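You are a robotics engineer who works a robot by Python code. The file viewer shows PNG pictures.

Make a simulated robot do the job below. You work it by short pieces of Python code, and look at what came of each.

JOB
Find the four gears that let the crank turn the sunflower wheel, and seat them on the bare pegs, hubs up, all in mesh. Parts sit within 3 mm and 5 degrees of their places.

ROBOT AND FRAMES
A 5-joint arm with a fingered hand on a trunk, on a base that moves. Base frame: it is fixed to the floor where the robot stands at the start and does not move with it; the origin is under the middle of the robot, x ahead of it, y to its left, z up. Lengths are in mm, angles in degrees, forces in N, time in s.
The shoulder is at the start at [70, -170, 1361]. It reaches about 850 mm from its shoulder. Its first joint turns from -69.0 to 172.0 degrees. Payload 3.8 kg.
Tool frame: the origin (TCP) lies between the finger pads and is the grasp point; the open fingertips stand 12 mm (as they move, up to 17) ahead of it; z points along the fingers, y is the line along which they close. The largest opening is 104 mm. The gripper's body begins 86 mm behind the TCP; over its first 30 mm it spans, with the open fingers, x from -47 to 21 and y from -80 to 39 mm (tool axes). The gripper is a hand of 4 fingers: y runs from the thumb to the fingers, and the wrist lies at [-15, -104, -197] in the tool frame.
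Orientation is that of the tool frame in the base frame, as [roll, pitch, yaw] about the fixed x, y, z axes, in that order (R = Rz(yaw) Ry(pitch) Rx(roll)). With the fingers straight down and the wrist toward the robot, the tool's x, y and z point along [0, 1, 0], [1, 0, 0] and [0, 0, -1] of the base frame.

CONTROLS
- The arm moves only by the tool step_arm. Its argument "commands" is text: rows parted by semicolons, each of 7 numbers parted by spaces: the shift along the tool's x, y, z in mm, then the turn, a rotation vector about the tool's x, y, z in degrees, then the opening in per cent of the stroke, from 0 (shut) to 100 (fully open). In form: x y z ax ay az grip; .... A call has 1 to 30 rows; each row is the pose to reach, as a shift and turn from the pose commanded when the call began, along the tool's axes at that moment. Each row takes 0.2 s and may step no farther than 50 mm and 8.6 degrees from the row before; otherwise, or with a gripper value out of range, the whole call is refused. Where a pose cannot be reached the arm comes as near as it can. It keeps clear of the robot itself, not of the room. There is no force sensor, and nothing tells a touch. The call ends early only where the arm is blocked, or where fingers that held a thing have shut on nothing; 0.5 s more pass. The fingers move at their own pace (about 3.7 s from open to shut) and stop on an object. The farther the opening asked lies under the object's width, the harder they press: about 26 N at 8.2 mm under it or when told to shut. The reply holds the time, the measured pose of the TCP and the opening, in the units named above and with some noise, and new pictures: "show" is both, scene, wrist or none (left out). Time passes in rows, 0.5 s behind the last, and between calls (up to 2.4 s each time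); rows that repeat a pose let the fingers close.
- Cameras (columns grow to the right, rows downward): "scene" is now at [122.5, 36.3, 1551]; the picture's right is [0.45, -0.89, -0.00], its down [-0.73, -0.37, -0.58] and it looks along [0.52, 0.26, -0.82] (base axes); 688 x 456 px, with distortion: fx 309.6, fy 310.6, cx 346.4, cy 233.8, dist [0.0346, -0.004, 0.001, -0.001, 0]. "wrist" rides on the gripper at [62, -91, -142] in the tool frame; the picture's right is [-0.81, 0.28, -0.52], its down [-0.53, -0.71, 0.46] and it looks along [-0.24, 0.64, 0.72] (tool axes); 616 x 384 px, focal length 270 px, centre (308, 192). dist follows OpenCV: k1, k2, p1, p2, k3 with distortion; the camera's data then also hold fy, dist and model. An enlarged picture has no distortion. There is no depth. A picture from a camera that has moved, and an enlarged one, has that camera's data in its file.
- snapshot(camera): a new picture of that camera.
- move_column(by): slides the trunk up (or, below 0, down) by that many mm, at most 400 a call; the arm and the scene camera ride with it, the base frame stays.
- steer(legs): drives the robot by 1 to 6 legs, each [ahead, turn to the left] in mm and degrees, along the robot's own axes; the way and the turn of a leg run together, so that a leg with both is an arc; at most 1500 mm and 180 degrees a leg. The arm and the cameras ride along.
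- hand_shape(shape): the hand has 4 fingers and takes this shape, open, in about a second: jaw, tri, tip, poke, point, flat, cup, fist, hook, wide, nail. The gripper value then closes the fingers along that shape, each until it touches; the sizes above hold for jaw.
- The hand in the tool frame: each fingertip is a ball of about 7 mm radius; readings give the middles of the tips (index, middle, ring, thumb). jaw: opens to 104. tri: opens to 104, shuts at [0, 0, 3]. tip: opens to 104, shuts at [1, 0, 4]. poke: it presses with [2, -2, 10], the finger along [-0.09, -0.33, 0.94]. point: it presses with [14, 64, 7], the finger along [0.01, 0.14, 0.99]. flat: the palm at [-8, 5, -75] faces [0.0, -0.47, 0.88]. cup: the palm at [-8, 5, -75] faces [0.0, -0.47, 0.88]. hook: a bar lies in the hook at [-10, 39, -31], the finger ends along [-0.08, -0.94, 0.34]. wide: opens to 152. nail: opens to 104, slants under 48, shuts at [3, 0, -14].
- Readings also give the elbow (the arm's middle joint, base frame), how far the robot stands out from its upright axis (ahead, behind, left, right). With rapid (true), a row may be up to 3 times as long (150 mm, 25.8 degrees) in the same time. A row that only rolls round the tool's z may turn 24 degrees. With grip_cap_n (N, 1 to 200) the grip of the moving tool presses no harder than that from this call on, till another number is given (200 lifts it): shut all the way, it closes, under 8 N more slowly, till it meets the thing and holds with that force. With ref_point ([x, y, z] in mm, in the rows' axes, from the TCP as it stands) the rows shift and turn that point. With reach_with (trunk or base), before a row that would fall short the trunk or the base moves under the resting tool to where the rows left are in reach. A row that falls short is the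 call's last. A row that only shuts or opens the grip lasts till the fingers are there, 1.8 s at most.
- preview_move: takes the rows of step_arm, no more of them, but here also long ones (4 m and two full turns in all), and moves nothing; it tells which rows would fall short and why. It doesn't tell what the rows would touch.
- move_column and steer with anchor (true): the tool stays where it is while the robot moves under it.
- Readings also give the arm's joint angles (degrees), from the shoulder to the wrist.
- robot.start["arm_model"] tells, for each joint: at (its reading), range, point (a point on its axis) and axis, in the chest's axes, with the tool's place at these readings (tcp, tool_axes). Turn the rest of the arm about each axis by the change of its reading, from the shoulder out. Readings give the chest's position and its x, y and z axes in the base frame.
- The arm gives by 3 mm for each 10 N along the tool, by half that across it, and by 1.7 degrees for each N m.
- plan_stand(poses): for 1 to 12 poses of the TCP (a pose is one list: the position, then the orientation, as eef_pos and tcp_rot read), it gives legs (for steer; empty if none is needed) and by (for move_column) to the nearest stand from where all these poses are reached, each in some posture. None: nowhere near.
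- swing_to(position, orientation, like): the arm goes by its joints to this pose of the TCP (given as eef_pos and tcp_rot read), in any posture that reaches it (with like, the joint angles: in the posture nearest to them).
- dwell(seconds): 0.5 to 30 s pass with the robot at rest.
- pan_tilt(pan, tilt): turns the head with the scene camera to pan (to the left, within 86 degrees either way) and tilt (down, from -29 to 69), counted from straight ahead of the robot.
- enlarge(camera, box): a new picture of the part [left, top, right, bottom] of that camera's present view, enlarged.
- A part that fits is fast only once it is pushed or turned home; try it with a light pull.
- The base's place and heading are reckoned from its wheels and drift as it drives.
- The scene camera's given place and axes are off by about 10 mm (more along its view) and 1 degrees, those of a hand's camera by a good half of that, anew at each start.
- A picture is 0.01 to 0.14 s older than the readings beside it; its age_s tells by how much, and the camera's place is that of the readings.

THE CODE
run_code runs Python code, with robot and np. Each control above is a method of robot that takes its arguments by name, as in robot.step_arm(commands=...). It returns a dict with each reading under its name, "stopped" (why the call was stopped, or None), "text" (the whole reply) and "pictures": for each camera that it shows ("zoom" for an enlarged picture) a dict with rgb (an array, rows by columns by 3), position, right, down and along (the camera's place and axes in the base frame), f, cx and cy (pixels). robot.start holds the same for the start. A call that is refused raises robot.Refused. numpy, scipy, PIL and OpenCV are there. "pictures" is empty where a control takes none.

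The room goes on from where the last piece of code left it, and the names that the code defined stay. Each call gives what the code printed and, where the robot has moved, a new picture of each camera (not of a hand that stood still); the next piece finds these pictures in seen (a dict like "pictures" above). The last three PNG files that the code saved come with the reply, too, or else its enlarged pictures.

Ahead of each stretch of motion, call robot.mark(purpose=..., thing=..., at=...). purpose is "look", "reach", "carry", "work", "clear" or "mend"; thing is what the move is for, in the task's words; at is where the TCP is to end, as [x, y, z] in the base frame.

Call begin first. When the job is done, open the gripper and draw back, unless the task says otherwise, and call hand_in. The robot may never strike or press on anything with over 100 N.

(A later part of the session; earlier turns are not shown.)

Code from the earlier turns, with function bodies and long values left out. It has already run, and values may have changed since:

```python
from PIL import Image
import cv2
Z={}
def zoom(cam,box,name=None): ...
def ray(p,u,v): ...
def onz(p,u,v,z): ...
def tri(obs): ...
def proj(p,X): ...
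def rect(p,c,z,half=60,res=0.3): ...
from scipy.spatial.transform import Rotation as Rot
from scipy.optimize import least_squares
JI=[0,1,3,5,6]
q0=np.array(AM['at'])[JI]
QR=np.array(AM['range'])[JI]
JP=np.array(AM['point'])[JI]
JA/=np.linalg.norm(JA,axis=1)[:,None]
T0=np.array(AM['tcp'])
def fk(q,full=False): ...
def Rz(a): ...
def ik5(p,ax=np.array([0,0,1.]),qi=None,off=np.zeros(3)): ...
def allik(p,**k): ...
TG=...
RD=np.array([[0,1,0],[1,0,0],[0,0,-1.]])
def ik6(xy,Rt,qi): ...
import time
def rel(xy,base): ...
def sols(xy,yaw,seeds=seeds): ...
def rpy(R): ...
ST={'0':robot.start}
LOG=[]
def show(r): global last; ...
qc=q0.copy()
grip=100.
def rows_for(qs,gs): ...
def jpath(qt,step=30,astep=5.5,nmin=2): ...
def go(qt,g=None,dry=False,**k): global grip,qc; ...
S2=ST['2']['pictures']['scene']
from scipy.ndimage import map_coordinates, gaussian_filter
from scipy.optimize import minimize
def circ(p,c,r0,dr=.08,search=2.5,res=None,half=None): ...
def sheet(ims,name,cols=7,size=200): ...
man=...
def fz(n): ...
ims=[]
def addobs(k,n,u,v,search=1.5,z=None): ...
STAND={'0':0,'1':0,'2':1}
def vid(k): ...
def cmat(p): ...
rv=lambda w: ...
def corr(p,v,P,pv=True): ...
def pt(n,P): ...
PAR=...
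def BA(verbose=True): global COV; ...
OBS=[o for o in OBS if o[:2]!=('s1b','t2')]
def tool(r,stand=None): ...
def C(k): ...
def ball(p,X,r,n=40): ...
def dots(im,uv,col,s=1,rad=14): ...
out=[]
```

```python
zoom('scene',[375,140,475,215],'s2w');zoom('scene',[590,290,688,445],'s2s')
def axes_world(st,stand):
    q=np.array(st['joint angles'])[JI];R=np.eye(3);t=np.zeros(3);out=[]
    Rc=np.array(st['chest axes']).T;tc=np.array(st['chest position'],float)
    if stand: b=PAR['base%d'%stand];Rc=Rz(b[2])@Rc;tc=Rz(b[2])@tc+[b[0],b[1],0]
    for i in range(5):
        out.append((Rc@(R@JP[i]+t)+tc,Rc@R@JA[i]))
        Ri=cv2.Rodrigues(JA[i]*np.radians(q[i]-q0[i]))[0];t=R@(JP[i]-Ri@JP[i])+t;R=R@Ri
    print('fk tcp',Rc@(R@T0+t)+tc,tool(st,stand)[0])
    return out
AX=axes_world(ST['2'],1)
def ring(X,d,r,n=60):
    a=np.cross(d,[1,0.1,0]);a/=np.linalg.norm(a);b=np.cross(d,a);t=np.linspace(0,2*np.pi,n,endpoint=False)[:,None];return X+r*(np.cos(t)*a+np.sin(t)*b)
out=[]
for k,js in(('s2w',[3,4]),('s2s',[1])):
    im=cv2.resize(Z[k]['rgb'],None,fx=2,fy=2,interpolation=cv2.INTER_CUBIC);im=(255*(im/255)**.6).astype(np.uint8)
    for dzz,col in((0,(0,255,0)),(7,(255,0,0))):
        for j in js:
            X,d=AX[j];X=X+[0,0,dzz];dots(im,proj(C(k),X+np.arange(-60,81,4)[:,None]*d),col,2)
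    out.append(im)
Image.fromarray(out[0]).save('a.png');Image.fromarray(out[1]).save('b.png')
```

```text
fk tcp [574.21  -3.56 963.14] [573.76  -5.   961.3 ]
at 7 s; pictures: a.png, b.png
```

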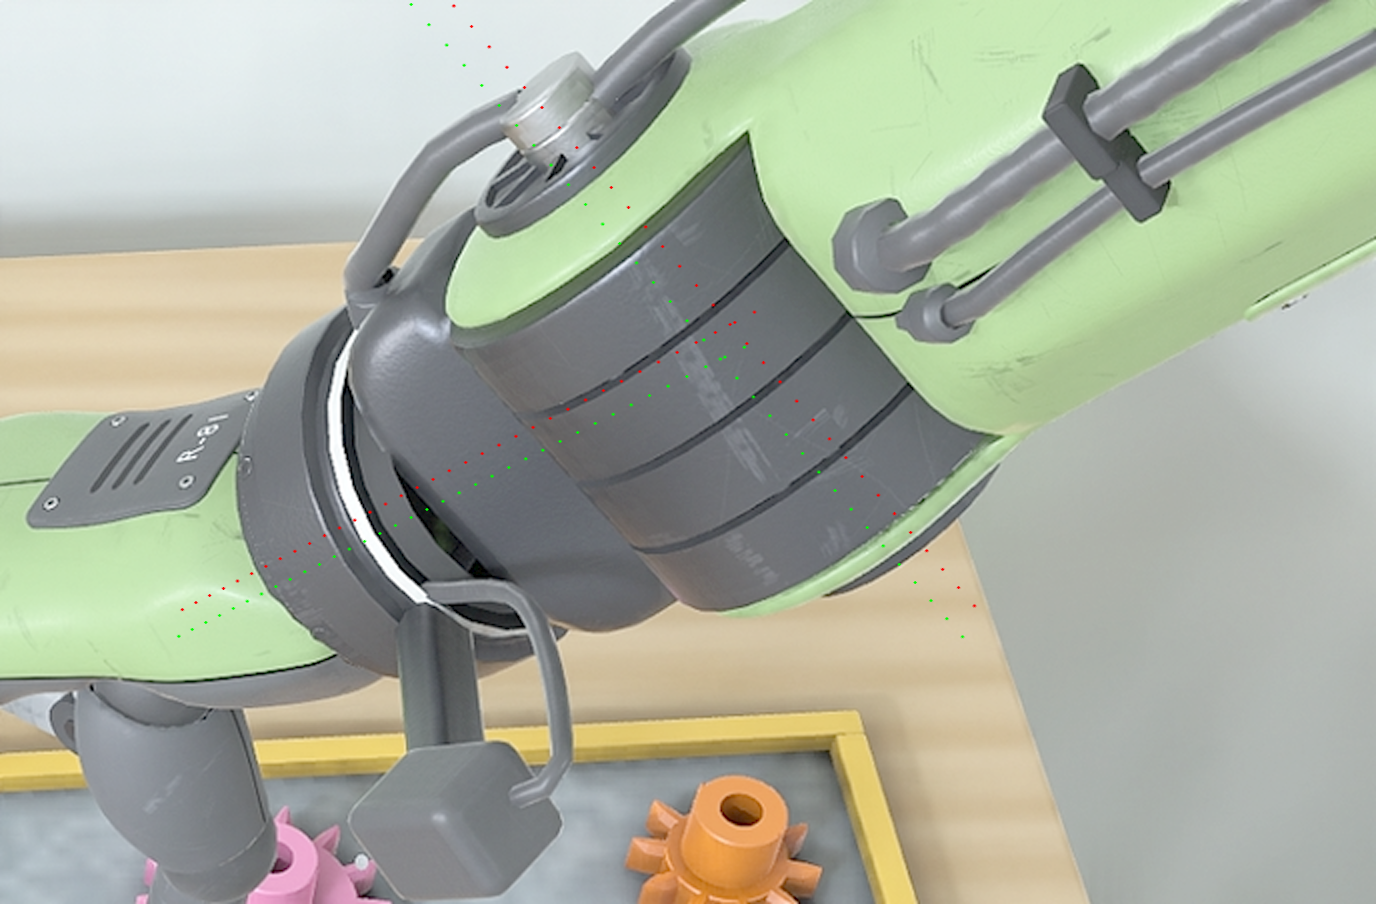

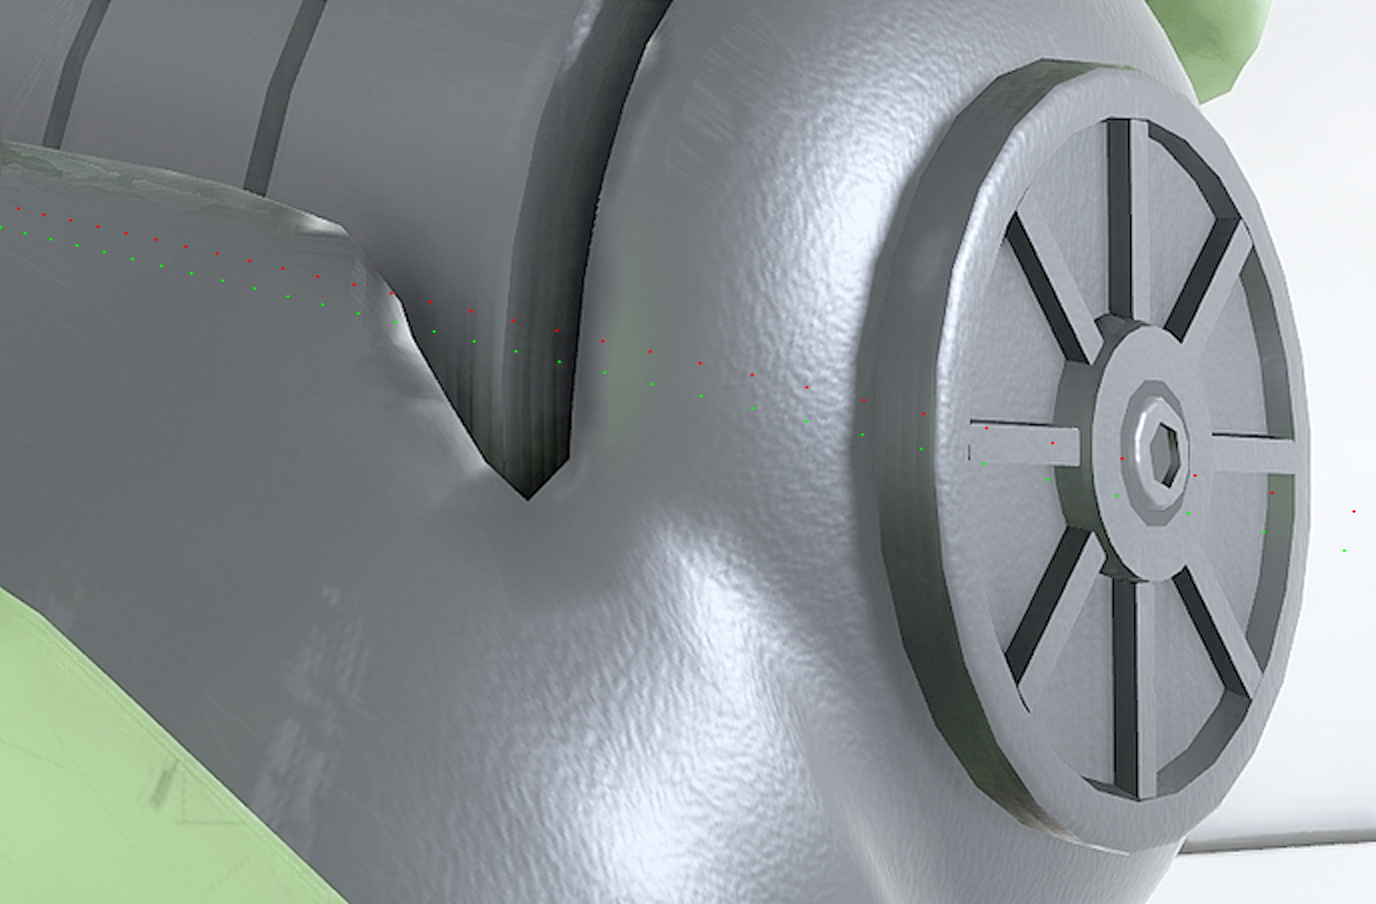

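```python
FT=[('w2f',0,(267.7,107.7),3),('w2f',1,(311.7,137.7),3),('w2f',3,(233.3,296.5),4),('s2b',0,(138.5,98.1),2),('s2b',1,(159.7,75.7),2),('s2b',3,(255.7,137.7),2.5)]
def BA(verbose=False):
    for k,*_ in OBS:
        PAR.setdefault(vid(k),np.zeros(6))
        if STAND[vid(k)[1:]]: PAR.setdefault('base%d'%STAND[vid(k)[1:]],np.zeros(3))
    keys=list(PAR);ix=np.cumsum([0]+[len(PAR[k]) for k in keys])
    un=lambda x:{k:x[ix[i]:ix[i+1]] for i,k in enumerate(keys)}
    FX=[(lambda t,R:t+R@ST[k[1]]['fingertips'][i])(*tool(ST[k[1]])) for k,i,uv,sg in FT]
    def f(x):
        P=un(x);Cc={k:corr(Z[k],vid(k),P) for k in set(o[0] for o in OBS+FT)};R=[]
        for k,n,uv,r,z in OBS:
            R.append((proj(Cc[k],pt(n,P))[0]-uv)/((.8 if k[0]=='w' else .5)*(1.7 if n[0]=='b' and n[1].isdigit() or n in('sun','crank') else 1)))
        for (k,i,uv,sg),X in zip(FT,FX):
            b=P['base1'];R.append((proj(Cc[k],Rz(b[2])@X+[b[0],b[1],0])[0]-uv)/sg)
        R+=[P['mw']/[4,4,6,.5,.5,.5,.2],P['ms']/[6,6,10,.8,.8,.8,.2]]
        for k in keys:
            if k.startswith('base'):R.append(P[k]/[5,5,1])
            elif k[0] in 'ws' and k[1].isdigit():R.append(P[k]/([.5,.5,.5,.1,.1,.1] if k[0]=='w' else [.3,.3,.3,.06,.06,.06]))
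        return np.concatenate(R)
    s=least_squares(f,np.concatenate([PAR[k] for k in keys]),loss='soft_l1',f_scale=2,x_scale='jac',max_nfev=10,ftol=1e-4)
    PAR.update(un(s.x));sd=un(np.sqrt(np.diag(np.linalg.pinv(s.jac.T@s.jac))))
    res=s.fun[:2*len(OBS+FT)].reshape(-1,2);print('rms',res.std(),'cost',s.cost,[(o[0],o[1],e.round(1).tolist()) for o,e in zip(OBS+FT,res) if np.abs(e).max()>2.5])
    for k in keys:
        if verbose or not(k[0]=='s' and k[1].isdigit()):print(k,PAR[k],'+-',sd[k])
    ch=np.array([PAR[k][:2] for k in('crank','p1','p2','p3','p4','sun')]);print('spacing',np.linalg.norm(np.diff(ch,axis=0),axis=1))
BA()
zt=PAR['z'][2];ims=[]
for k in('w2c','w0b','w1a','s0_pink'):
    p=C(k);c=np.r_[PAR['pink'],zt]
    for r0,dzz,se in((5.3,0,1.5),(11.4,0,1.5),(23,-20,3)):
        X,r,s,im=circ(p,c+[0,0,dzz],r0,search=se);ims.append((f'{k} {r:.2f}',im))
        o=p['position'];d=X-o;lam=((c-o)[:2]@d[:2])/(d[:2]@d[:2])
        print(k,'r',round(r*lam,2),'z below top',(zt-(o+lam*d)[2]).round(2),X-c)
sheet(ims,'b.png',cols=6,size=220)
Image.fromarray(np.hstack([rect(C('w2e'),PAR['pink'],zt-20,42,.12),rect(C('w2a'),PAR['crank'],PAR['z'][0]+12,42,.12)])).save('a.png')
```

```text
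rms 0.3653263256477369 cost 14.906016818397163 []
mw [-4.54  8.07  2.68  0.14 -0.53 -0.18  0.01] +- [0.86 0.87 1.57 0.13 0.15 0.12 0.19]
ms [-2.94  5.86 -5.08 -0.04  0.44  1.04 -0.05] +- [0.93 1.84 1.93 0.13 0.09 0.12 0.18]
z [825.46  24.39 837.18] +- [1.82 0.22 1.89]
sun [ 554.94 -140.2   840.58] +- [1.39 0.83 1.83]
crank [542.63 164.79 839.68] +- [2.75 1.42 4.31]
blue [622.28 351.93] +- [1.84 1.73]
purple [393.58 478.83] +- [1.59 2.01]
teal [573.49 484.61] +- [1.92 2.12]
pink [692.25 -78.93] +- [1.82 1.03]
orange [ 708.42 -195.47] +- [1.9  1.06]
p1 [507.13  88.05] +- [1.26 0.92]
p2 [551.04  30.47] +- [1.34 0.89]
p3 [528.18 -29.83] +- [1.27 0.79]
p4 [579.69 -80.79] +- [1.41 0.84]
w2 [ 0.23 -0.04 -0.14 -0.01 -0.03  0.  ] +- [0.49 0.47 0.47 0.09 0.09 0.09]
base1 [ 0.74 -0.18  0.46] +- [0.72 0.96 0.08]
w1 [-0.07  0.16  0.04  0.04  0.    0.05] +- [0.47 0.48 0.47 0.09 0.08 0.09]
w0 [-0.12  0.04  0.02  0.01  0.02 -0.04] +- [0.45 0.46 0.45 0.08 0.08 0.08]
spacing [84.55 72.41 64.48 72.46 64.36]
w2c r 5.25 z below top 0.01 [-0.01 -0.01  0.  ]
w2c r 11.41 z below top 0.6 [-0.5  0.2  0. ]
w2c r 23.26 z below top 17.57 [  1.95   0.   -20.  ]
w0b r 5.11 z below top -0.01 [-0.02  0.1   0.  ]
w0b r 11.46 z below top 0.41 [-0.62  0.25  0.  ]
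w0b r 23.2 z below top 17.62 [  2.61   1.09 -20.  ]
w1a r 5.16 z below top 0.03 [-0.04 -0.04  0.  ]
w1a r 11.52 z below top 0.48 [-0.79 -0.46  0.  ]
w1a r 23.26 z below top 17.49 [  3.49   2.71 -20.  ]
s0_pink r 5.3 z below top 0.09 [-0.09 -0.05  0.  ]
s0_pink r 11.4 z below top 0.62 [-0.49  0.15  0.  ]
s0_pink r 23.28 z below top 17.58 [  1.93  -0.28 -20.  ]
at 7 s; pictures: b.png, a.png
```

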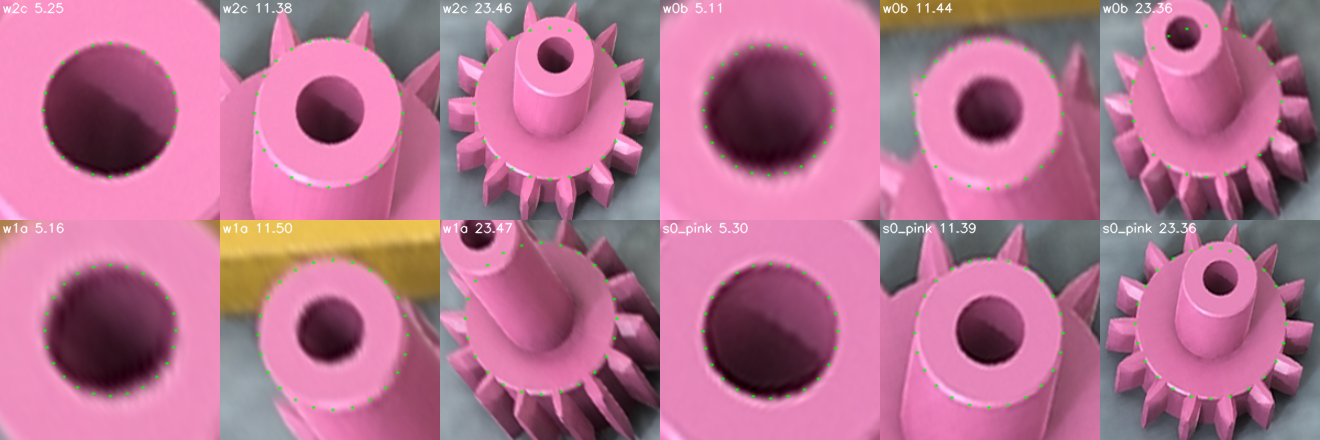

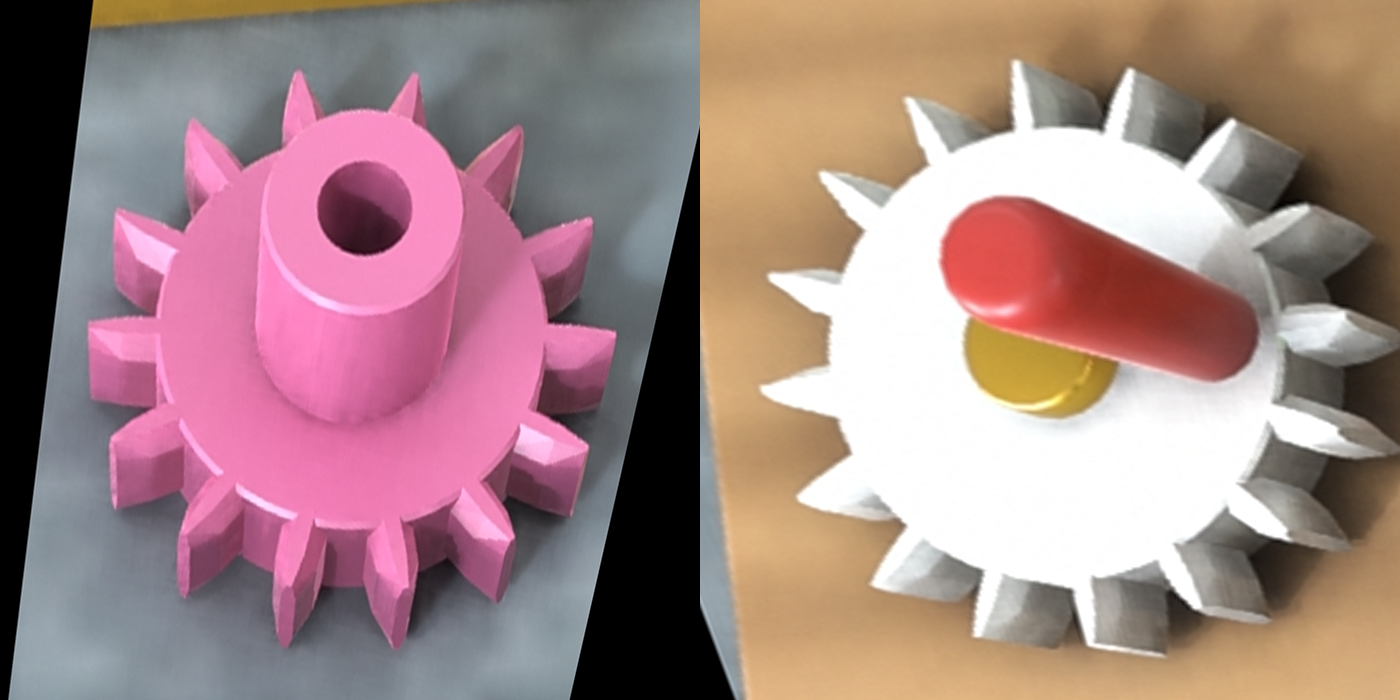

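```python
NT=dict(purple=26,teal=22,blue=18,pink=14,orange=10,crank=16,sun=18)
SH=np.array([2.4,-1.,2.4,3.6,.6,2.,27.])  # root half width, knee dr, knee half width, tip dr, tip half width, chamfer, total height
def parts(n,sh=None):
    w0,r1,w1,r2,w2,ch,H=SH if sh is None else sh;N=NT[n];rp=2*N;a=np.linspace(0,2*np.pi,72,endpoint=False)
    cyl=lambda r,z:np.c_[r*np.cos(a),r*np.sin(a),0*a+z]
    P=[np.vstack([cyl(rp-5.2,-17),cyl(rp-4.6,-17.7),cyl(rp-4.6,-H+.7),cyl(rp-5.2,-H)])]
    if n not in('crank','sun'):P.append(np.vstack([cyl(10.8,0),cyl(11.5,-.8),cyl(11.5,-17)]))
    T=[(rp+r,s*w,z) for r,w in((-5.5,w0),(r1,w1),(r2,w2)) for s in(-1,1) for z in(-17-ch,-H+ch)]+[(rp+r,s*.25,z) for r in(-5.5,r2-.1) for s in(-1,1) for z in(-17,-H)]
    T=np.array(T)
    for i in range(N):
        c,s=np.cos(2*np.pi*i/N),np.sin(2*np.pi*i/N);P.append(T@np.array([[c,s,0],[-s,c,0],[0,0,1]]))
    return P
def gR(g): return rv([g[3],g[4],0])@rv([0,0,g[5]])
def outline(p,n,g):
    P=parts(n);R=gR(g);V=np.vstack(P);UV=proj(p,V@R.T+g[:3]);o=np.cumsum([0]+[len(x) for x in P]);Hs=[];S=[]
    for i in range(len(P)):
        h=cv2.convexHull(UV[o[i]:o[i+1]].astype(np.float32),returnPoints=False).ravel()+o[i];cc=UV[h].mean(0)
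        A=UV[h];B=UV[np.roll(h,-1)];d=B-A;L=np.linalg.norm(d,axis=1)+1e-9;nn=np.c_[d[:,1],-d[:,0]]/L[:,None];nn*=np.sign(((A-cc)*nn).sum(1))[:,None];Hs.append((nn,(A*nn).sum(1)))
        for a_,b_,l,m in zip(h,np.roll(h,-1),L,nn):
            k=int(l/4+.6)
            for t in (np.arange(k)+.5)/max(k,1):S.append((a_,b_,t,m[0],m[1],i))
    S=np.array(S);uv=UV[S[:,0].astype(int)]*(1-S[:,2:3])+UV[S[:,1].astype(int)]*S[:,2:3];ok=np.ones(len(S),bool)
    for i,(nn,c) in enumerate(Hs):
        for e in(0,4): ok&=(((uv+e*S[:,3:5])@nn.T-c).max(1)>1)|(S[:,5]==i)
    h,w=p['rgb'].shape[:2];ok&=(uv[:,0]>5)&(uv[:,0]<w-6)&(uv[:,1]>5)&(uv[:,1]<h-6)
    return S[ok],uv[ok]
def chroma(x): return x/(x.sum(-1,keepdims=True)+12)
def edges(p,n,g,L):
    S,uv=outline(p,n,g);f=cv2.GaussianBlur(p['rgb'].astype(np.float32),(0,0),.8)
    s=np.arange(-L-5,L+5.01,.5);Q=(uv[:,None]+s[None,:,None]*S[:,None,3:5]).astype(np.float32);pr=cv2.remap(f,Q[...,0],Q[...,1],cv2.INTER_LINEAR)
    hsv=cv2.cvtColor(pr/255,cv2.COLOR_RGB2HSV);hh,ss=hsv[...,0],hsv[...,1]
    if n=='crank':m=(ss<.22)
    else:
        h0,dh,s0=dict(pink=(322,25,.22),orange=(20,16,.64),sun=(48,13,.55),teal=(174,14,.33),purple=(268,25,.33),blue=(222,14,.5))[n]
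        m=(np.abs((hh-h0+180)%360-180)<dh)&(ss>s0)
    m=m.astype(np.float32);gr=np.linalg.norm(np.gradient(pr,axis=1),axis=-1)
    ins=sum(np.roll(m,k,1) for k in range(3,9))/6;ou=sum(np.roll(m,-k,1) for k in range(4,10))/6
    w=(ins*(1-ou))[:,10:-10];G=gr[:,10:-10];sc=G*(w>.45);j=sc.argmax(1);i=np.arange(len(j));ok=(sc[i,j]>2)&(j>0)&(j<sc.shape[1]-1)
    a,b,c=gr[i,j+9],gr[i,j+10],gr[i,j+11];ok&=(b>=a)&(b>=c);off=s[j+10]+.25*(a-c)/np.minimum(a-2*b+c,-1e-3)
    return S[ok],(uv+off[:,None]*S[:,3:5])[ok]
def gfit(ps,n,g0,sig=(3,3,.5,.2,.2,20),Ls=(10,6,3,3),shape=False,bore=None,verbose=True):
    global SH
    g0=np.array(g0,float);g=g0.copy();sh0=SH.copy()
    for L in Ls:
        E=[edges(p,n,g,L) for p in ps];V0=np.vstack(parts(n))
        def f(x):
            V=(np.vstack(parts(n,x[6:])) if shape else V0)@gR(x).T+x[:3];R=[]
            for p,(S,e) in zip(ps,E):
                X=V[S[:,0].astype(int)]*(1-S[:,2:3])+V[S[:,1].astype(int)]*S[:,2:3];d=((proj(p,X)-e)*S[:,3:5]).sum(1);k=L/3
                R.append(np.sign(d)*k*np.sqrt(np.log1p((d/k)**2))/1.5)
            for p,uv in (bore or []):R.append((proj(p,x[:3])[0]-uv)/.5)
            R.append((x[:6]-g0)/sig)
            if shape:R.append((x[6:]-sh0)/1)
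            return np.concatenate(R)
        s=least_squares(f,np.r_[g,SH] if shape else g,x_scale='jac',max_nfev=30);g=s.x[:6]
        if shape:SH=s.x[6:]
    m=sum(len(e[0]) for e in E);inl=int((np.abs(s.fun[:m])<.6).sum())
    if verbose:print(n,g,'+-',np.sqrt(np.diag(np.linalg.inv(s.jac.T@s.jac)))[:6],'n',[len(e[0]) for e in E],'inl',inl,'med',np.median(np.abs(s.fun[:m])*1.5).round(2))
    return g,inl
def gsearch(ps,n,c,tilt=(0,0),**k):
    B=[gfit(ps,n,[*c,*tilt,ph],verbose=False,**k) for ph in np.arange(5)/5*360/NT[n]]
    g=max(B,key=lambda b:b[1])[0];return gfit(ps,n,[*c,*tilt,g[5]],**k)[0]
def gdraw(p,n,g,size=500):
    S,uv=outline(p,n,g);lo=np.maximum(uv.min(0)-15,0).astype(int);hi=(uv.max(0)+15).astype(int);im=p['rgb'][lo[1]:hi[1],lo[0]:hi[0]];s=size/max(im.shape[:2])
    im=cv2.resize(im,None,fx=s,fy=s,interpolation=cv2.INTER_CUBIC);dots(im,uv-lo,(0,255,0),s,10)
    if n not in('crank','sun'):dots(im,proj(p,ring(g[:3],gR(g)[:,2],5.25,24))-lo,(0,255,0),s,10)
    o=np.zeros((size,size,3),np.uint8);o[:im.shape[0],:im.shape[1]]=im[:size,:size];return o
GP={};t=time.time()
ps=[C(k) for k in('w2e','w1a','w0b','s0_pink','s1a')]
g=gsearch(ps,'pink',[*PAR['pink'],zt]);GP['pink']=gfit(ps,'pink',[*PAR['pink'],zt,0,0,g[5]],sig=(.1,.1,.1,.1,.1,20),shape=True)[0];print(SH)
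zs=PAR['z'][0]+SH[6]
GP['sun']=gsearch([C(k) for k in('w1a','w0b','s0b','s1a','s2b')],'sun',[*PAR['sun'][:2],zs],sig=(1,1,2,.2,.2,20))
GP['crank']=gsearch([C(k) for k in('w2a','s0a','s1b','s2a')],'crank',[*PAR['crank'][:2],zs],sig=(2,2,2,.2,.2,20))
GP['orange']=gsearch([C(k) for k in('w1a','w0b','s0_orange','s1a','s2b')],'orange',[*PAR['orange'],zt])
GP['teal']=gsearch([C(k) for k in('s0_teal','s2d')],'teal',[*PAR['teal'],zt])
GP['purple']=gsearch([C(k) for k in('s0_purple','s2c')],'purple',[*PAR['purple'],zt])
sheet([(n,gdraw(C(k),n,GP[n])) for k,n in(('w2e','pink'),('w1a','sun'),('w2a','crank'),('s1a','orange'),('s2d','teal'),('s2c','purple'))],'a.png',3,480);print(time.time()-t)
```

```text
pink [692.04 -78.89 837.26  -0.03  -0.34  11.93] +- [0.12 0.06 0.12 0.14 0.14 0.07] n [309, 112, 90, 190, 139] inl 553 med 0.69
pink [692.29 -78.94 837.28   0.02   0.02  11.83] +- [0.06 0.04 0.07 0.08 0.08 0.05] n [343, 108, 85, 174, 134] inl 792 med 0.18
[ 2.75 -0.57  2.55  3.34  0.92  2.09 28.21]
sun [ 554.89 -140.2   853.9     0.08    0.05   13.57] +- [0.08 0.06 0.08 0.13 0.12 0.06] n [175, 157, 219, 198, 149] inl 854 med 0.21
crank [542.34 164.69 854.09   0.04   0.06   7.32] +- [0.07 0.07 0.1  0.14 0.14 0.06] n [222, 160, 210, 136] inl 703 med 0.2
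orange [ 708.49 -195.5   837.39   -0.05    0.02    6.71] +- [0.16 0.08 0.16 0.17 0.18 0.21] n [70, 41, 118, 101, 59] inl 371 med 0.18
teal [573.86 484.94 836.69  -0.05   0.12   9.75] +- [0.29 0.28 0.44 0.14 0.15 0.08] n [200, 182] inl 330 med 0.28
purple [394.   479.43 836.31  -0.05   0.13  -3.37] +- [0.15 0.23 0.39 0.1  0.11 0.05] n [346, 325] inl 610 med 0.23
5.861769914627075
at 7 s; pictures: a.png
```

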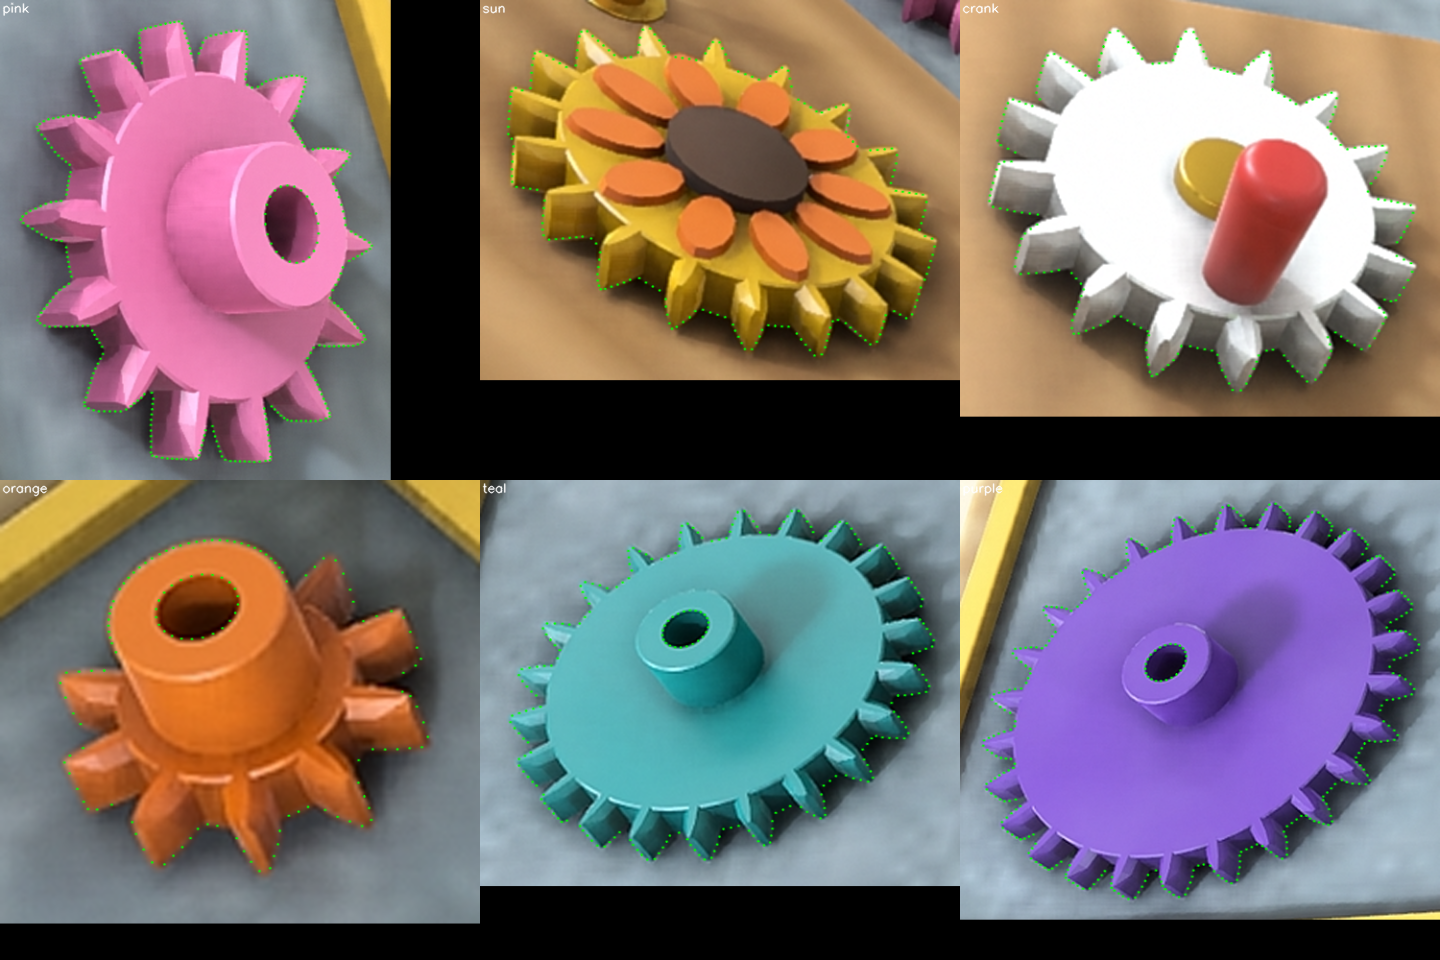

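```python
CH=['crank','purple','orange','teal','pink','sun'];PEG=dict(purple='p1',orange='p2',teal='p3',pink='p4');PIT=4*np.pi
def cxy(n): return PAR[PEG[n]] if n in PEG else PAR[n][:2]
def mesh(a,pa,b,pb):
    d=cxy(b)-cxy(a);th=np.degrees(np.arctan2(d[1],d[0]))
    return (((pa-th)*NT[a]/360+(pb-th-180)*NT[b]/360)%1-.5)*PIT
def want(a,pa,b,e=0): return ((e-mesh(a,pa,b,0))/PIT%1)*360/NT[b]
ph={'sun':GP['sun'][5]}
for a,b in zip(CH[:0:-1],CH[-2:0:-1]): ph[b]=want(a,ph[a],b)
print(ph,'closing error',mesh('purple',ph['purple'],'crank',GP['crank'][5]))
stand=1
def chest(r=None):
    r=r or last;Rc=np.array(r['chest axes']).T;U,_,V=np.linalg.svd(Rc);Rc=U@V;tc=np.array(r['chest position'],float);b=PAR.get('base%d'%stand,np.zeros(3))
    return Rz(b[2])@tc+[b[0],b[1],0],Rz(b[2])@Rc
def yawof(R): return np.degrees(np.arctan2(R[1,1],R[0,1]))
def ikw(xy,Rt,off=np.zeros(3),qi=None,dp=np.zeros(3),dR=np.eye(3)):
    tc,Rc=chest()
    def F(q):
        t,R=fk(q);R=dR@Rc@R;return Rc@t+tc+dp+R@off,R
    def f(q):
        t,R=F(q);return np.r_[t[:2]-xy[:2],200*cv2.Rodrigues(R@Rt.T)[0].ravel()]
    s=least_squares(f,qc if qi is None else qi,bounds=(QR[:,0],QR[:,1]))
    return s.x,np.linalg.norm(s.fun),F(s.x)[0][2]
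print(yawof(tool(last,1)[1]))
for n in('pink','p4','orange','p2'):
    print(n,[(y,round(z)) for y in range(20,100,10) for q,e,z in [ikw(PAR[n],Rz(y)@RD)] if e<.1])
```

```text
{'sun': np.float64(13.569673560579666), 'pink': np.float64(20.853041624706016), 'teal': np.float64(3.5950159693604955), 'orange': np.float64(15.666846315618761), 'purple': np.float64(11.033748833903648)} closing error 0.23254933302386582
59.06433761710523
pink [(20, 955), (30, 966), (40, 975), (50, 986), (60, 999), (70, 1016), (80, 1038), (90, 1063)]
p4 [(20, 924), (30, 918), (40, 913), (50, 913), (60, 916), (70, 923), (80, 931), (90, 941)]
orange [(20, 940), (30, 948), (40, 960), (50, 976), (60, 997), (70, 1023), (80, 1054), (90, 1093)]
p2 [(30, 977), (40, 984), (50, 984), (60, 983), (70, 984), (80, 988), (90, 995)]
at 7 s; pictures: none, as the robot has not moved
```

```python
OFF=np.array([-.2,1.7,0])
def resid():
    tc,Rc=chest();t,R=fk(qc);tm,Rm=tool(last,stand)
    return dict(dp=tm-(Rc@t+tc),dR=Rm@(Rc@R).T)
def pres(): d=resid();print('resid',d['dp'],np.degrees(cv2.Rodrigues(d['dR'])[0].ravel()))
def col(by):
    r=robot.move_column(by=float(round(by,1)));show(r);return r
nv=2
def newview():
    global nv
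    nv+=1;STAND[str(nv)]=stand;ST[str(nv)]=last
    Z['w%dF'%nv]=robot.snapshot(camera='wrist')['pictures']['wrist'];Z['s%dF'%nv]=robot.snapshot(camera='scene')['pictures']['scene']
def zat(c,X,rad,name):
    """enlarge camera c ('w'/'s') around world point X"""
    p=C(f'{c}{nv}F');uv=np.vstack([proj(p,ring(np.array(X[:3])+[0,0,dz],np.array([0,0,1.]),rr)) for dz,rr in((2,13),(-17,rad),(-28,rad))]);h,w=p['rgb'].shape[:2]
    lo=uv.min(0)-2;hi=uv.max(0)+2;m=(lo+hi)/2;s=np.maximum(hi-lo,[w/6,h/6])/2
    b=np.r_[np.clip(m-s,0,[w-20,h-20]),np.clip(m+s,20,[w,h])];k=f'{c}{nv}_{name}';zoom('wrist' if c=='w' else 'scene',b,k);return k
pres()
yp=40
q,e,z=ikw(PAR['pink'],Rz(yp)@RD,OFF,**resid());print(q,e,z)
robot.mark(purpose='reach',thing='pink gear',at=[691,-80,834.5])
r=go(q);pres()
r=col(865-last['eef_pos'][2]);pres()
newview()
```

```text
resid [-0.15 -0.89 -1.26] [0.1  0.02 0.14]
[-53.85 105.6   86.33   1.05 108.81] 1.4210854715202004e-14 972.8353464061369
rows 8 min dz -399.1 every row is in reach
{'stopped': None, 't': 9.4, 'eef_pos': [688.9, -84.0, 974.0], 'tcp_rot': [-179.9, 0.0, 129.6], 'gripper_width': 42.6, 'fingertips': [[8.6, 29.3, 3.9], [-9.0, 29.3, 4.1], [-25.1, -7.2, -55.0], [-0.3, -29.1, 3.4]], 'joint angles': [-53.9, 105.8, 0.0, 86.4, 0.0, 1.2, 109.0], 'robot x, y, heading': [2.7, 2.9, 43.6], 'chest position': [0.1, -0.3, 1359.8], 'stands out': [507.0, 272.0, 309.0, 591.0]}
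q cmd [-53.85 105.6   86.33   1.05 108.81]
resid [-0.23  0.89  0.96] [0.07 0.1  0.24]
{'stopped': None, 't': 11.2, 'eef_pos': [688.6, -83.1, 865.3], 'tcp_rot': [-180.0, 0.0, 129.6], 'gripper_width': 42.6, 'fingertips': [[8.6, 29.3, 3.9], [-9.0, 29.3, 4.1], [-25.1, -7.2, -55.0], [-0.3, -29.1, 3.4]], 'joint angles': [-53.9, 105.8, 0.0, 86.3, 0.0, 1.2, 109.0], 'robot x, y, heading': [2.7, 2.9, 43.6], 'chest position': [0.2, -0.7, 1251.9], 'stands out': [507.0, 272.0, 309.0, 590.0]}
resid [-0.74  2.3  -0.04] [0.14 0.04 0.25]
at 11 s; pictures: scene, wrist
```

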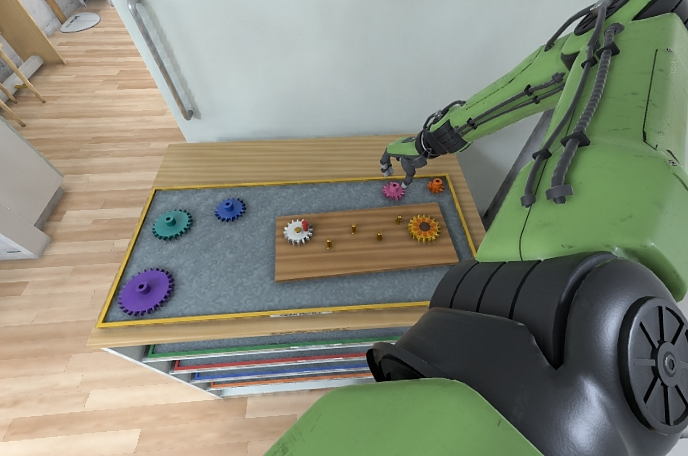

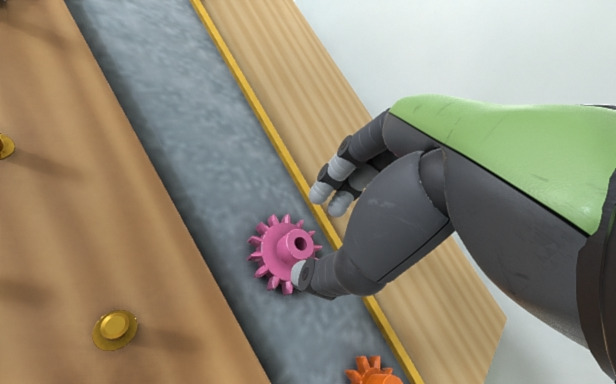

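```python
def autoobs(k,names,search=2.):
    p=C(k);h,w=p['rgb'].shape[:2]
    for n in names:
        X0=pt(n,PAR);uv=proj(p,X0)[0]
        if not(12<uv[0]<w-12 and 12<uv[1]<h-12):continue
        r0=9.1 if n[0]=='b' and n[1].isdigit() else 3.45 if n[0]=='t' and n[1].isdigit() else 13 if n=='sun' else 7.9 if n=='crank' else 5.27
        X,r,s,im=circ(p,X0,r0,dr=.04,search=search);ims.append((f'{k} {n} {r:.2f}',im))
        if abs(r/r0-1)<.07:OBS.append((k,n,proj(p,X)[0],r,X0[2]))
ims=[]
kw=zat('w',GP['pink'],35,'pink');autoobs(kw,['pink'])
k=zat('w',pt('t4',PAR),12,'p4');autoobs(k,['t4','b4'])
k=zat('s',np.r_[(PAR['p1']+PAR['crank'][:2])/2,850],80,'l');autoobs(k,['t1','b1','crank'])
k=zat('s',np.r_[(PAR['p2']+PAR['sun'][:2])/2,850],110,'r');autoobs(k,['t2','b2','t3','b3','t4','b4','sun'])
ks=zat('s',np.r_[(PAR['pink']+PAR['orange'])/2,850],110,'g');autoobs(ks,['pink','orange'])
sheet(ims,'b.png',8,170);BA()
def intool(k,g):
    """pose of a fitted gear in the tool frame, by the wrist view k"""
    v=vid(k);t,R=tool(ST[v[1:]],STAND[v[1:]]);a=corr(Z[k],v,PAR,False);b=C(k);D=cmat(a)@cmat(b).T
    return R.T@(a['position']+D@(g[:3]-b['position'])-t),R.T@D@gR(g)
g=gfit([C(kw)],'pink',GP['pink'])[0];print('hub top in tool',intool(kw,g)[0])
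Image.fromarray(np.hstack([gdraw(C(kw),'pink',g,452),Z[ks]['rgb']])).save('a.png')
```

```text
rms 0.38206840219925925 cost 20.162627881784946 []
mw [-4.7   8.98  2.96  0.21 -0.49 -0.17 -0.01] +- [0.68 0.7  1.53 0.11 0.13 0.11 0.18]
ms [-2.72  6.26 -4.7  -0.02  0.43  1.04 -0.06] +- [0.88 1.47 1.85 0.11 0.08 0.11 0.18]
z [825.43  24.3  837.26] +- [1.56 0.19 1.62]
sun [ 554.92 -140.41  840.45] +- [1.25 0.77 1.6 ]
crank [542.88 164.63 839.12] +- [2.24 1.2  3.32]
blue [622.2  351.56] +- [1.62 1.49]
purple [393.56 478.37] +- [1.43 1.71]
teal [573.43 484.2 ] +- [1.71 1.81]
pink [692.09 -79.1 ] +- [1.56 0.94]
orange [ 708.26 -195.63] +- [1.65 0.97]
p1 [507.12  87.82] +- [1.1  0.84]
p2 [550.98  30.2 ] +- [1.16 0.82]
p3 [528.13 -30.07] +- [1.12 0.74]
p4 [579.64 -81.  ] +- [1.22 0.78]
w2 [ 0.17  0.33  0.1   0.04 -0.05  0.04] +- [0.42 0.46 0.41 0.09 0.08 0.08]
base1 [ 0.49 -0.47  0.44] +- [0.6  0.83 0.07]
w1 [-0.03  0.21  0.05  0.05  0.    0.06] +- [0.46 0.48 0.47 0.09 0.08 0.08]
w0 [-0.04  0.11  0.03  0.03  0.01 -0.04] +- [0.44 0.46 0.45 0.08 0.08 0.08]
w3 [-0.1  -0.61 -0.26 -0.08  0.02 -0.03] +- [0.42 0.48 0.44 0.1  0.09 0.08]
spacing [84.72 72.42 64.45 72.44 64.35]
pink [692.39 -79.   837.08   0.     0.02  11.9 ] +- [0.12 0.06 0.18 0.15 0.14 0.06] n [309] inl 291 med 0.18
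hub top in tool [-1.68  2.29 27.89]
at 11 s; pictures: b.png, a.png
```

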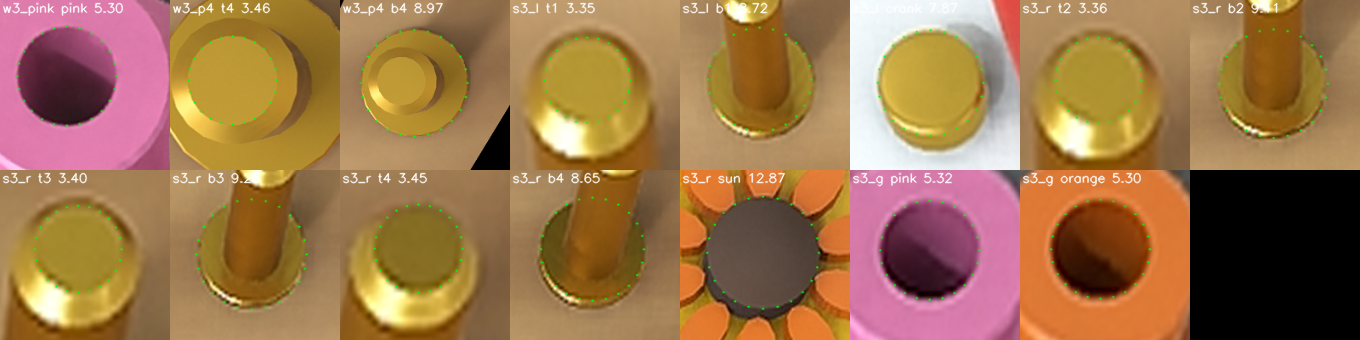

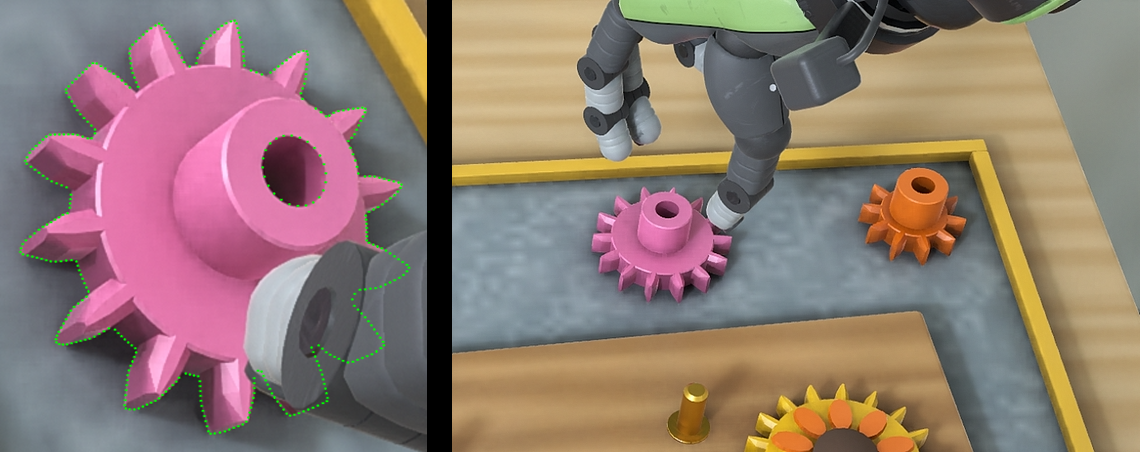

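```python
GP['pink']=g
def close_at(q,cap=12):
    global qc,grip
    c=rows_for([q,q],[0,0]);r=robot.step_arm(commands=c,grip_cap_n=cap,show='both');qc=q.copy();grip=0;show(r);return r
r=col(-30.6);pres()
q,e,z=ikw(g,Rz(yawof(tool(last,stand)[1]))@RD,OFF,**resid());print(q-qc,z)
r=close_at(q);pres();newview()
def inhand(n,h0=None,sig=(2,2,2,3,3,8),scene=True):
    t,R=tool(last,stand)
    if h0 is None:g0=GP[n].copy()
    else:g0=toG(t+R@h0[0],R@h0[1])
    kw=zat('w',g0,2*NT[n]+7,n);ks=zat('s',g0,2*NT[n]+20,n);ps=[C(kw)]
    g=gfit(ps,n,g0,sig=sig,Ls=(18,12,8,5,3,3))[0];h=intool(kw,g)
    print('in tool',h[0],'axis',np.degrees(h[1][:2,2]))
    Image.fromarray(np.hstack([gdraw(C(kw),n,g,600),gdraw(C(ks),n,g,600)])).save('a.png')
    return g,h
def toG(t,R):
    z=R[:,2];w=np.cross([0,0,1],z);s=np.linalg.norm(w);w=np.degrees(w/max(s,1e-9)*np.arcsin(s));M=rv(w).T@R
    return np.r_[t,w[:2],np.degrees(np.arctan2(M[1,0],M[0,0]))]
g,H=inhand('pink')
```

```text
{'stopped': None, 't': 12.2, 'eef_pos': [688.9, -84.6, 834.3], 'tcp_rot': [-180.0, 0.0, 129.6], 'gripper_width': 42.6, 'fingertips': [[8.6, 29.3, 3.9], [-9.0, 29.3, 4.1], [-25.1, -7.2, -55.0], [-0.3, -29.1, 3.4]], 'joint angles': [-53.9, 105.8, 0.0, 86.4, 0.0, 1.2, 109.0], 'robot x, y, heading': [2.7, 2.9, 43.6], 'chest position': [0.5, -1.1, 1221.2], 'stands out': [507.0, 272.0, 309.0, 590.0]}
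resid [-0.73  1.16 -0.34] [0.14 0.04 0.24]
[-0.    0.09 -0.2   0.2   0.09] 834.9090044746823
{'stopped': None, 't': 13.1, 'eef_pos': [690.0, -83.5, 834.8], 'tcp_rot': [-179.9, 0.0, 129.6], 'gripper_width': 24.6, 'fingertips': [[8.8, 19.2, 4.3], [-8.4, 18.9, 3.7], [-25.1, -7.2, -55.0], [-0.3, -21.0, 2.8]], 'joint angles': [-54.0, 106.0, 0.0, 86.2, 0.0, 1.3, 109.1], 'robot x, y, heading': [2.7, 2.9, 43.6], 'chest position': [0.9, -1.3, 1221.2], 'stands out': [500.0, 272.0, 309.0, 591.0]}
resid [-0.87  2.56 -0.24] [0.06 0.1  0.24]
pink [690.81 -80.12 835.48   0.24   0.05  11.2 ] +- [0.15 0.08 0.17 0.21 0.26 0.1 ] n [262] inl 247 med 0.14
in tool [-0.92 -1.16 -0.68] axis [-0.22 -0.22]
at 13 s; pictures: scene, wrist, a.png
```

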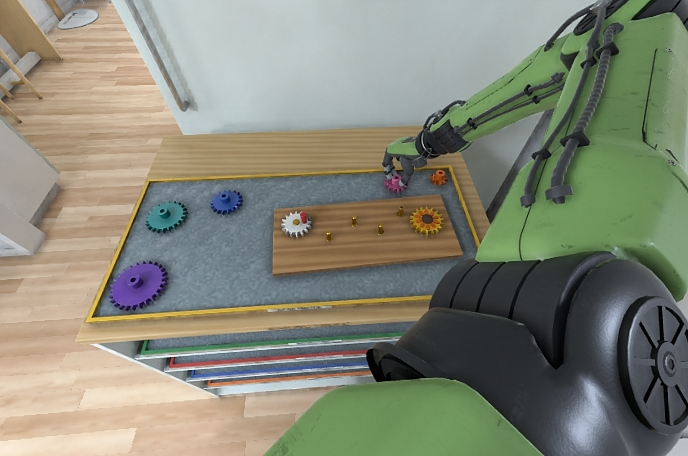

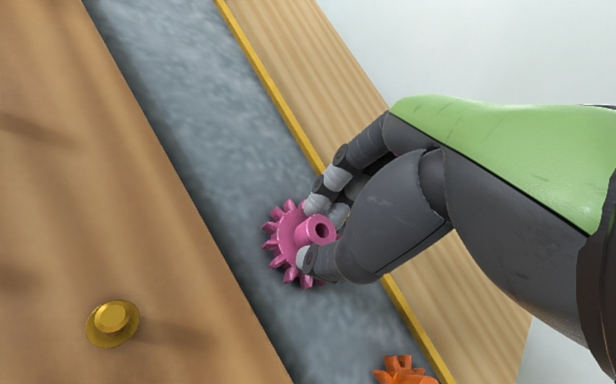

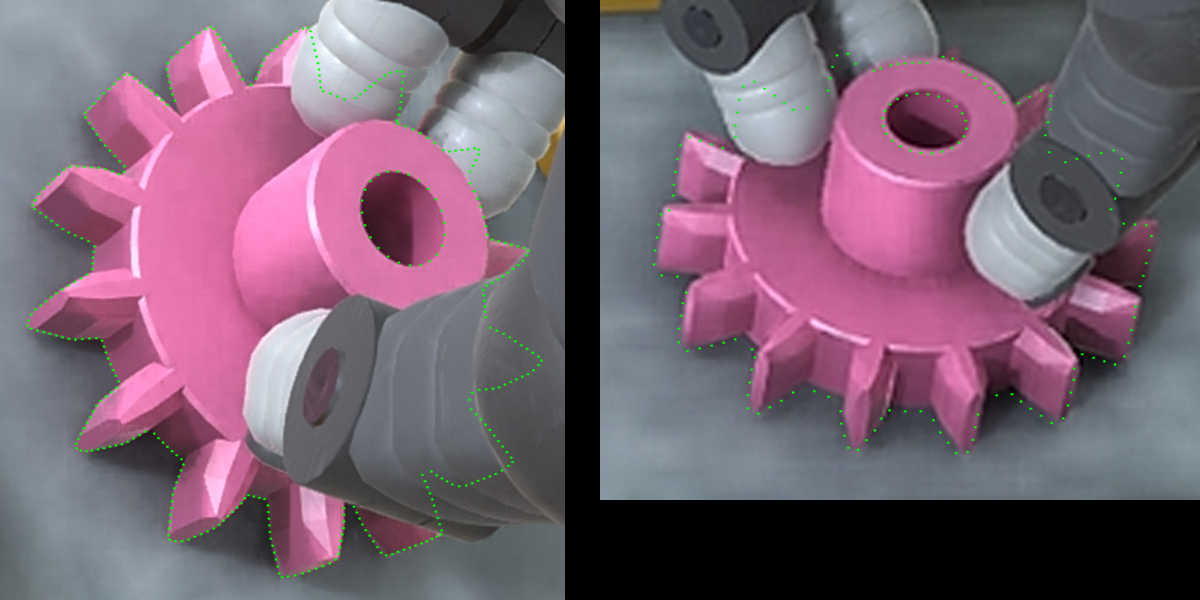

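```python
ims=[];k=zat('w',pt('t4',PAR),12,'p4');autoobs(k,['t4','b4'],search=3)
for o in OBS[-2:]: print(o[1],onz(C(o[0]),*o[2],o[4])-pt(o[1],PAR),o[3])
for v,k in(('0','w0a'),('1','w1a'),('2','w2a'),('3','w3F'),('4','w4F')):
    t,R=tool(ST[v]);print(v,R.T@(Z[k]['position']-t),(R.T@cmat(Z[k]))[:,2]*100,Z[k]['position'],t)
for v,k in(('2','s2a'),('3','s3F'),('4','s4F')):print(Z[k]['position'],Z[k]['position']-ST[v]['chest position'],Z[k]['along']*100)
for l in LOG: print(l['t'],l['trunk travel left (down, up)'],l['chest position'],l['eef_pos'],l['elbow'],l['chest axes'][2])
```

```text
t4 [ 0.11 -0.07  0.  ] 3.4005441435824033
b4 [0.04 0.01 0.  ] 8.830001700124976
0 [  60.09  -91.26 -142.66] [-24.    64.44  72.6 ] [ 313.9 -210.  1170.2] [ 405.3 -270.5 1027.8]
1 [  60.15  -90.69 -141.31] [-24.25  64.37  72.58] [ 306.1 -366.  1103.9] [ 409.8 -399.9  962.8]
2 [  62.33  -90.95 -143.05] [-24.34  64.45  72.48] [ 472.5  -54.9 1104.3] [573.   -9.4 961.3]
3 [  61.88  -90.01 -142.9 ] [-24.48  64.41  72.47] [ 579.8  -92.8 1008.2] [688.6 -83.1 865.3]
4 [  61.86  -91.18 -141.24] [-24.56  64.24  72.6 ] [580.5 -93.8 976.2] [690.  -83.5 834.8]
[ 117.4   35.6 1550.1] [116.9  36.  189.2] [ 57.36   1.56 -81.9 ]
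[ 117.    36.4 1441.3] [116.8  37.1 189.4] [ 57.39   1.48 -81.88]
[ 117.4   36.2 1410.6] [116.5  37.5 189.4] [ 57.36   1.49 -81.9 ]
1.8 [-814.0, 126.0] [0.2, 0.1, 1361.4] [405.2, -270.5, 1027.8] [267.6, -425.5, 1475.4] [0.0, -0.0002, 1.0]
2.7 [-814.0, 126.0] [0.2, 0.1, 1361.4] [405.2, -270.6, 1027.8] [267.6, -425.5, 1475.4] [0.0, -0.0002, 1.0]
4.8 [-814.0, 126.0] [0.3, 0.1, 1361.1] [409.8, -399.9, 962.8] [151.5, -497.2, 1387.8] [0.0001, -0.0002, 1.0]
7.4 [-813.0, 127.0] [0.5, -0.4, 1360.9] [573.0, -9.4, 961.3] [454.1, -257.0, 1388.9] [0.0002, -0.0006, 1.0]
9.4 [-813.0, 127.0] [0.1, -0.3, 1359.8] [688.9, -84.0, 974.0] [456.1, -251.1, 1391.3] [0.0002, -0.0001, 1.0]
11.2 [-704.0, 236.0] [0.2, -0.7, 1251.9] [688.6, -83.1, 865.3] [458.8, -248.3, 1283.5] [-0.0001, 0.0, 1.0]
12.2 [-673.0, 267.0] [0.5, -1.1, 1221.2] [688.9, -84.6, 834.3] [458.2, -248.0, 1251.5] [-0.0001, 0.0, 1.0]
13.1 [-673.0, 267.0] [0.9, -1.3, 1221.2] [690.0, -83.5, 834.8] [459.0, -247.5, 1251.0] [0.0002, -0.0002, 1.0]
at 13 s; pictures: 079_zoom.png
```

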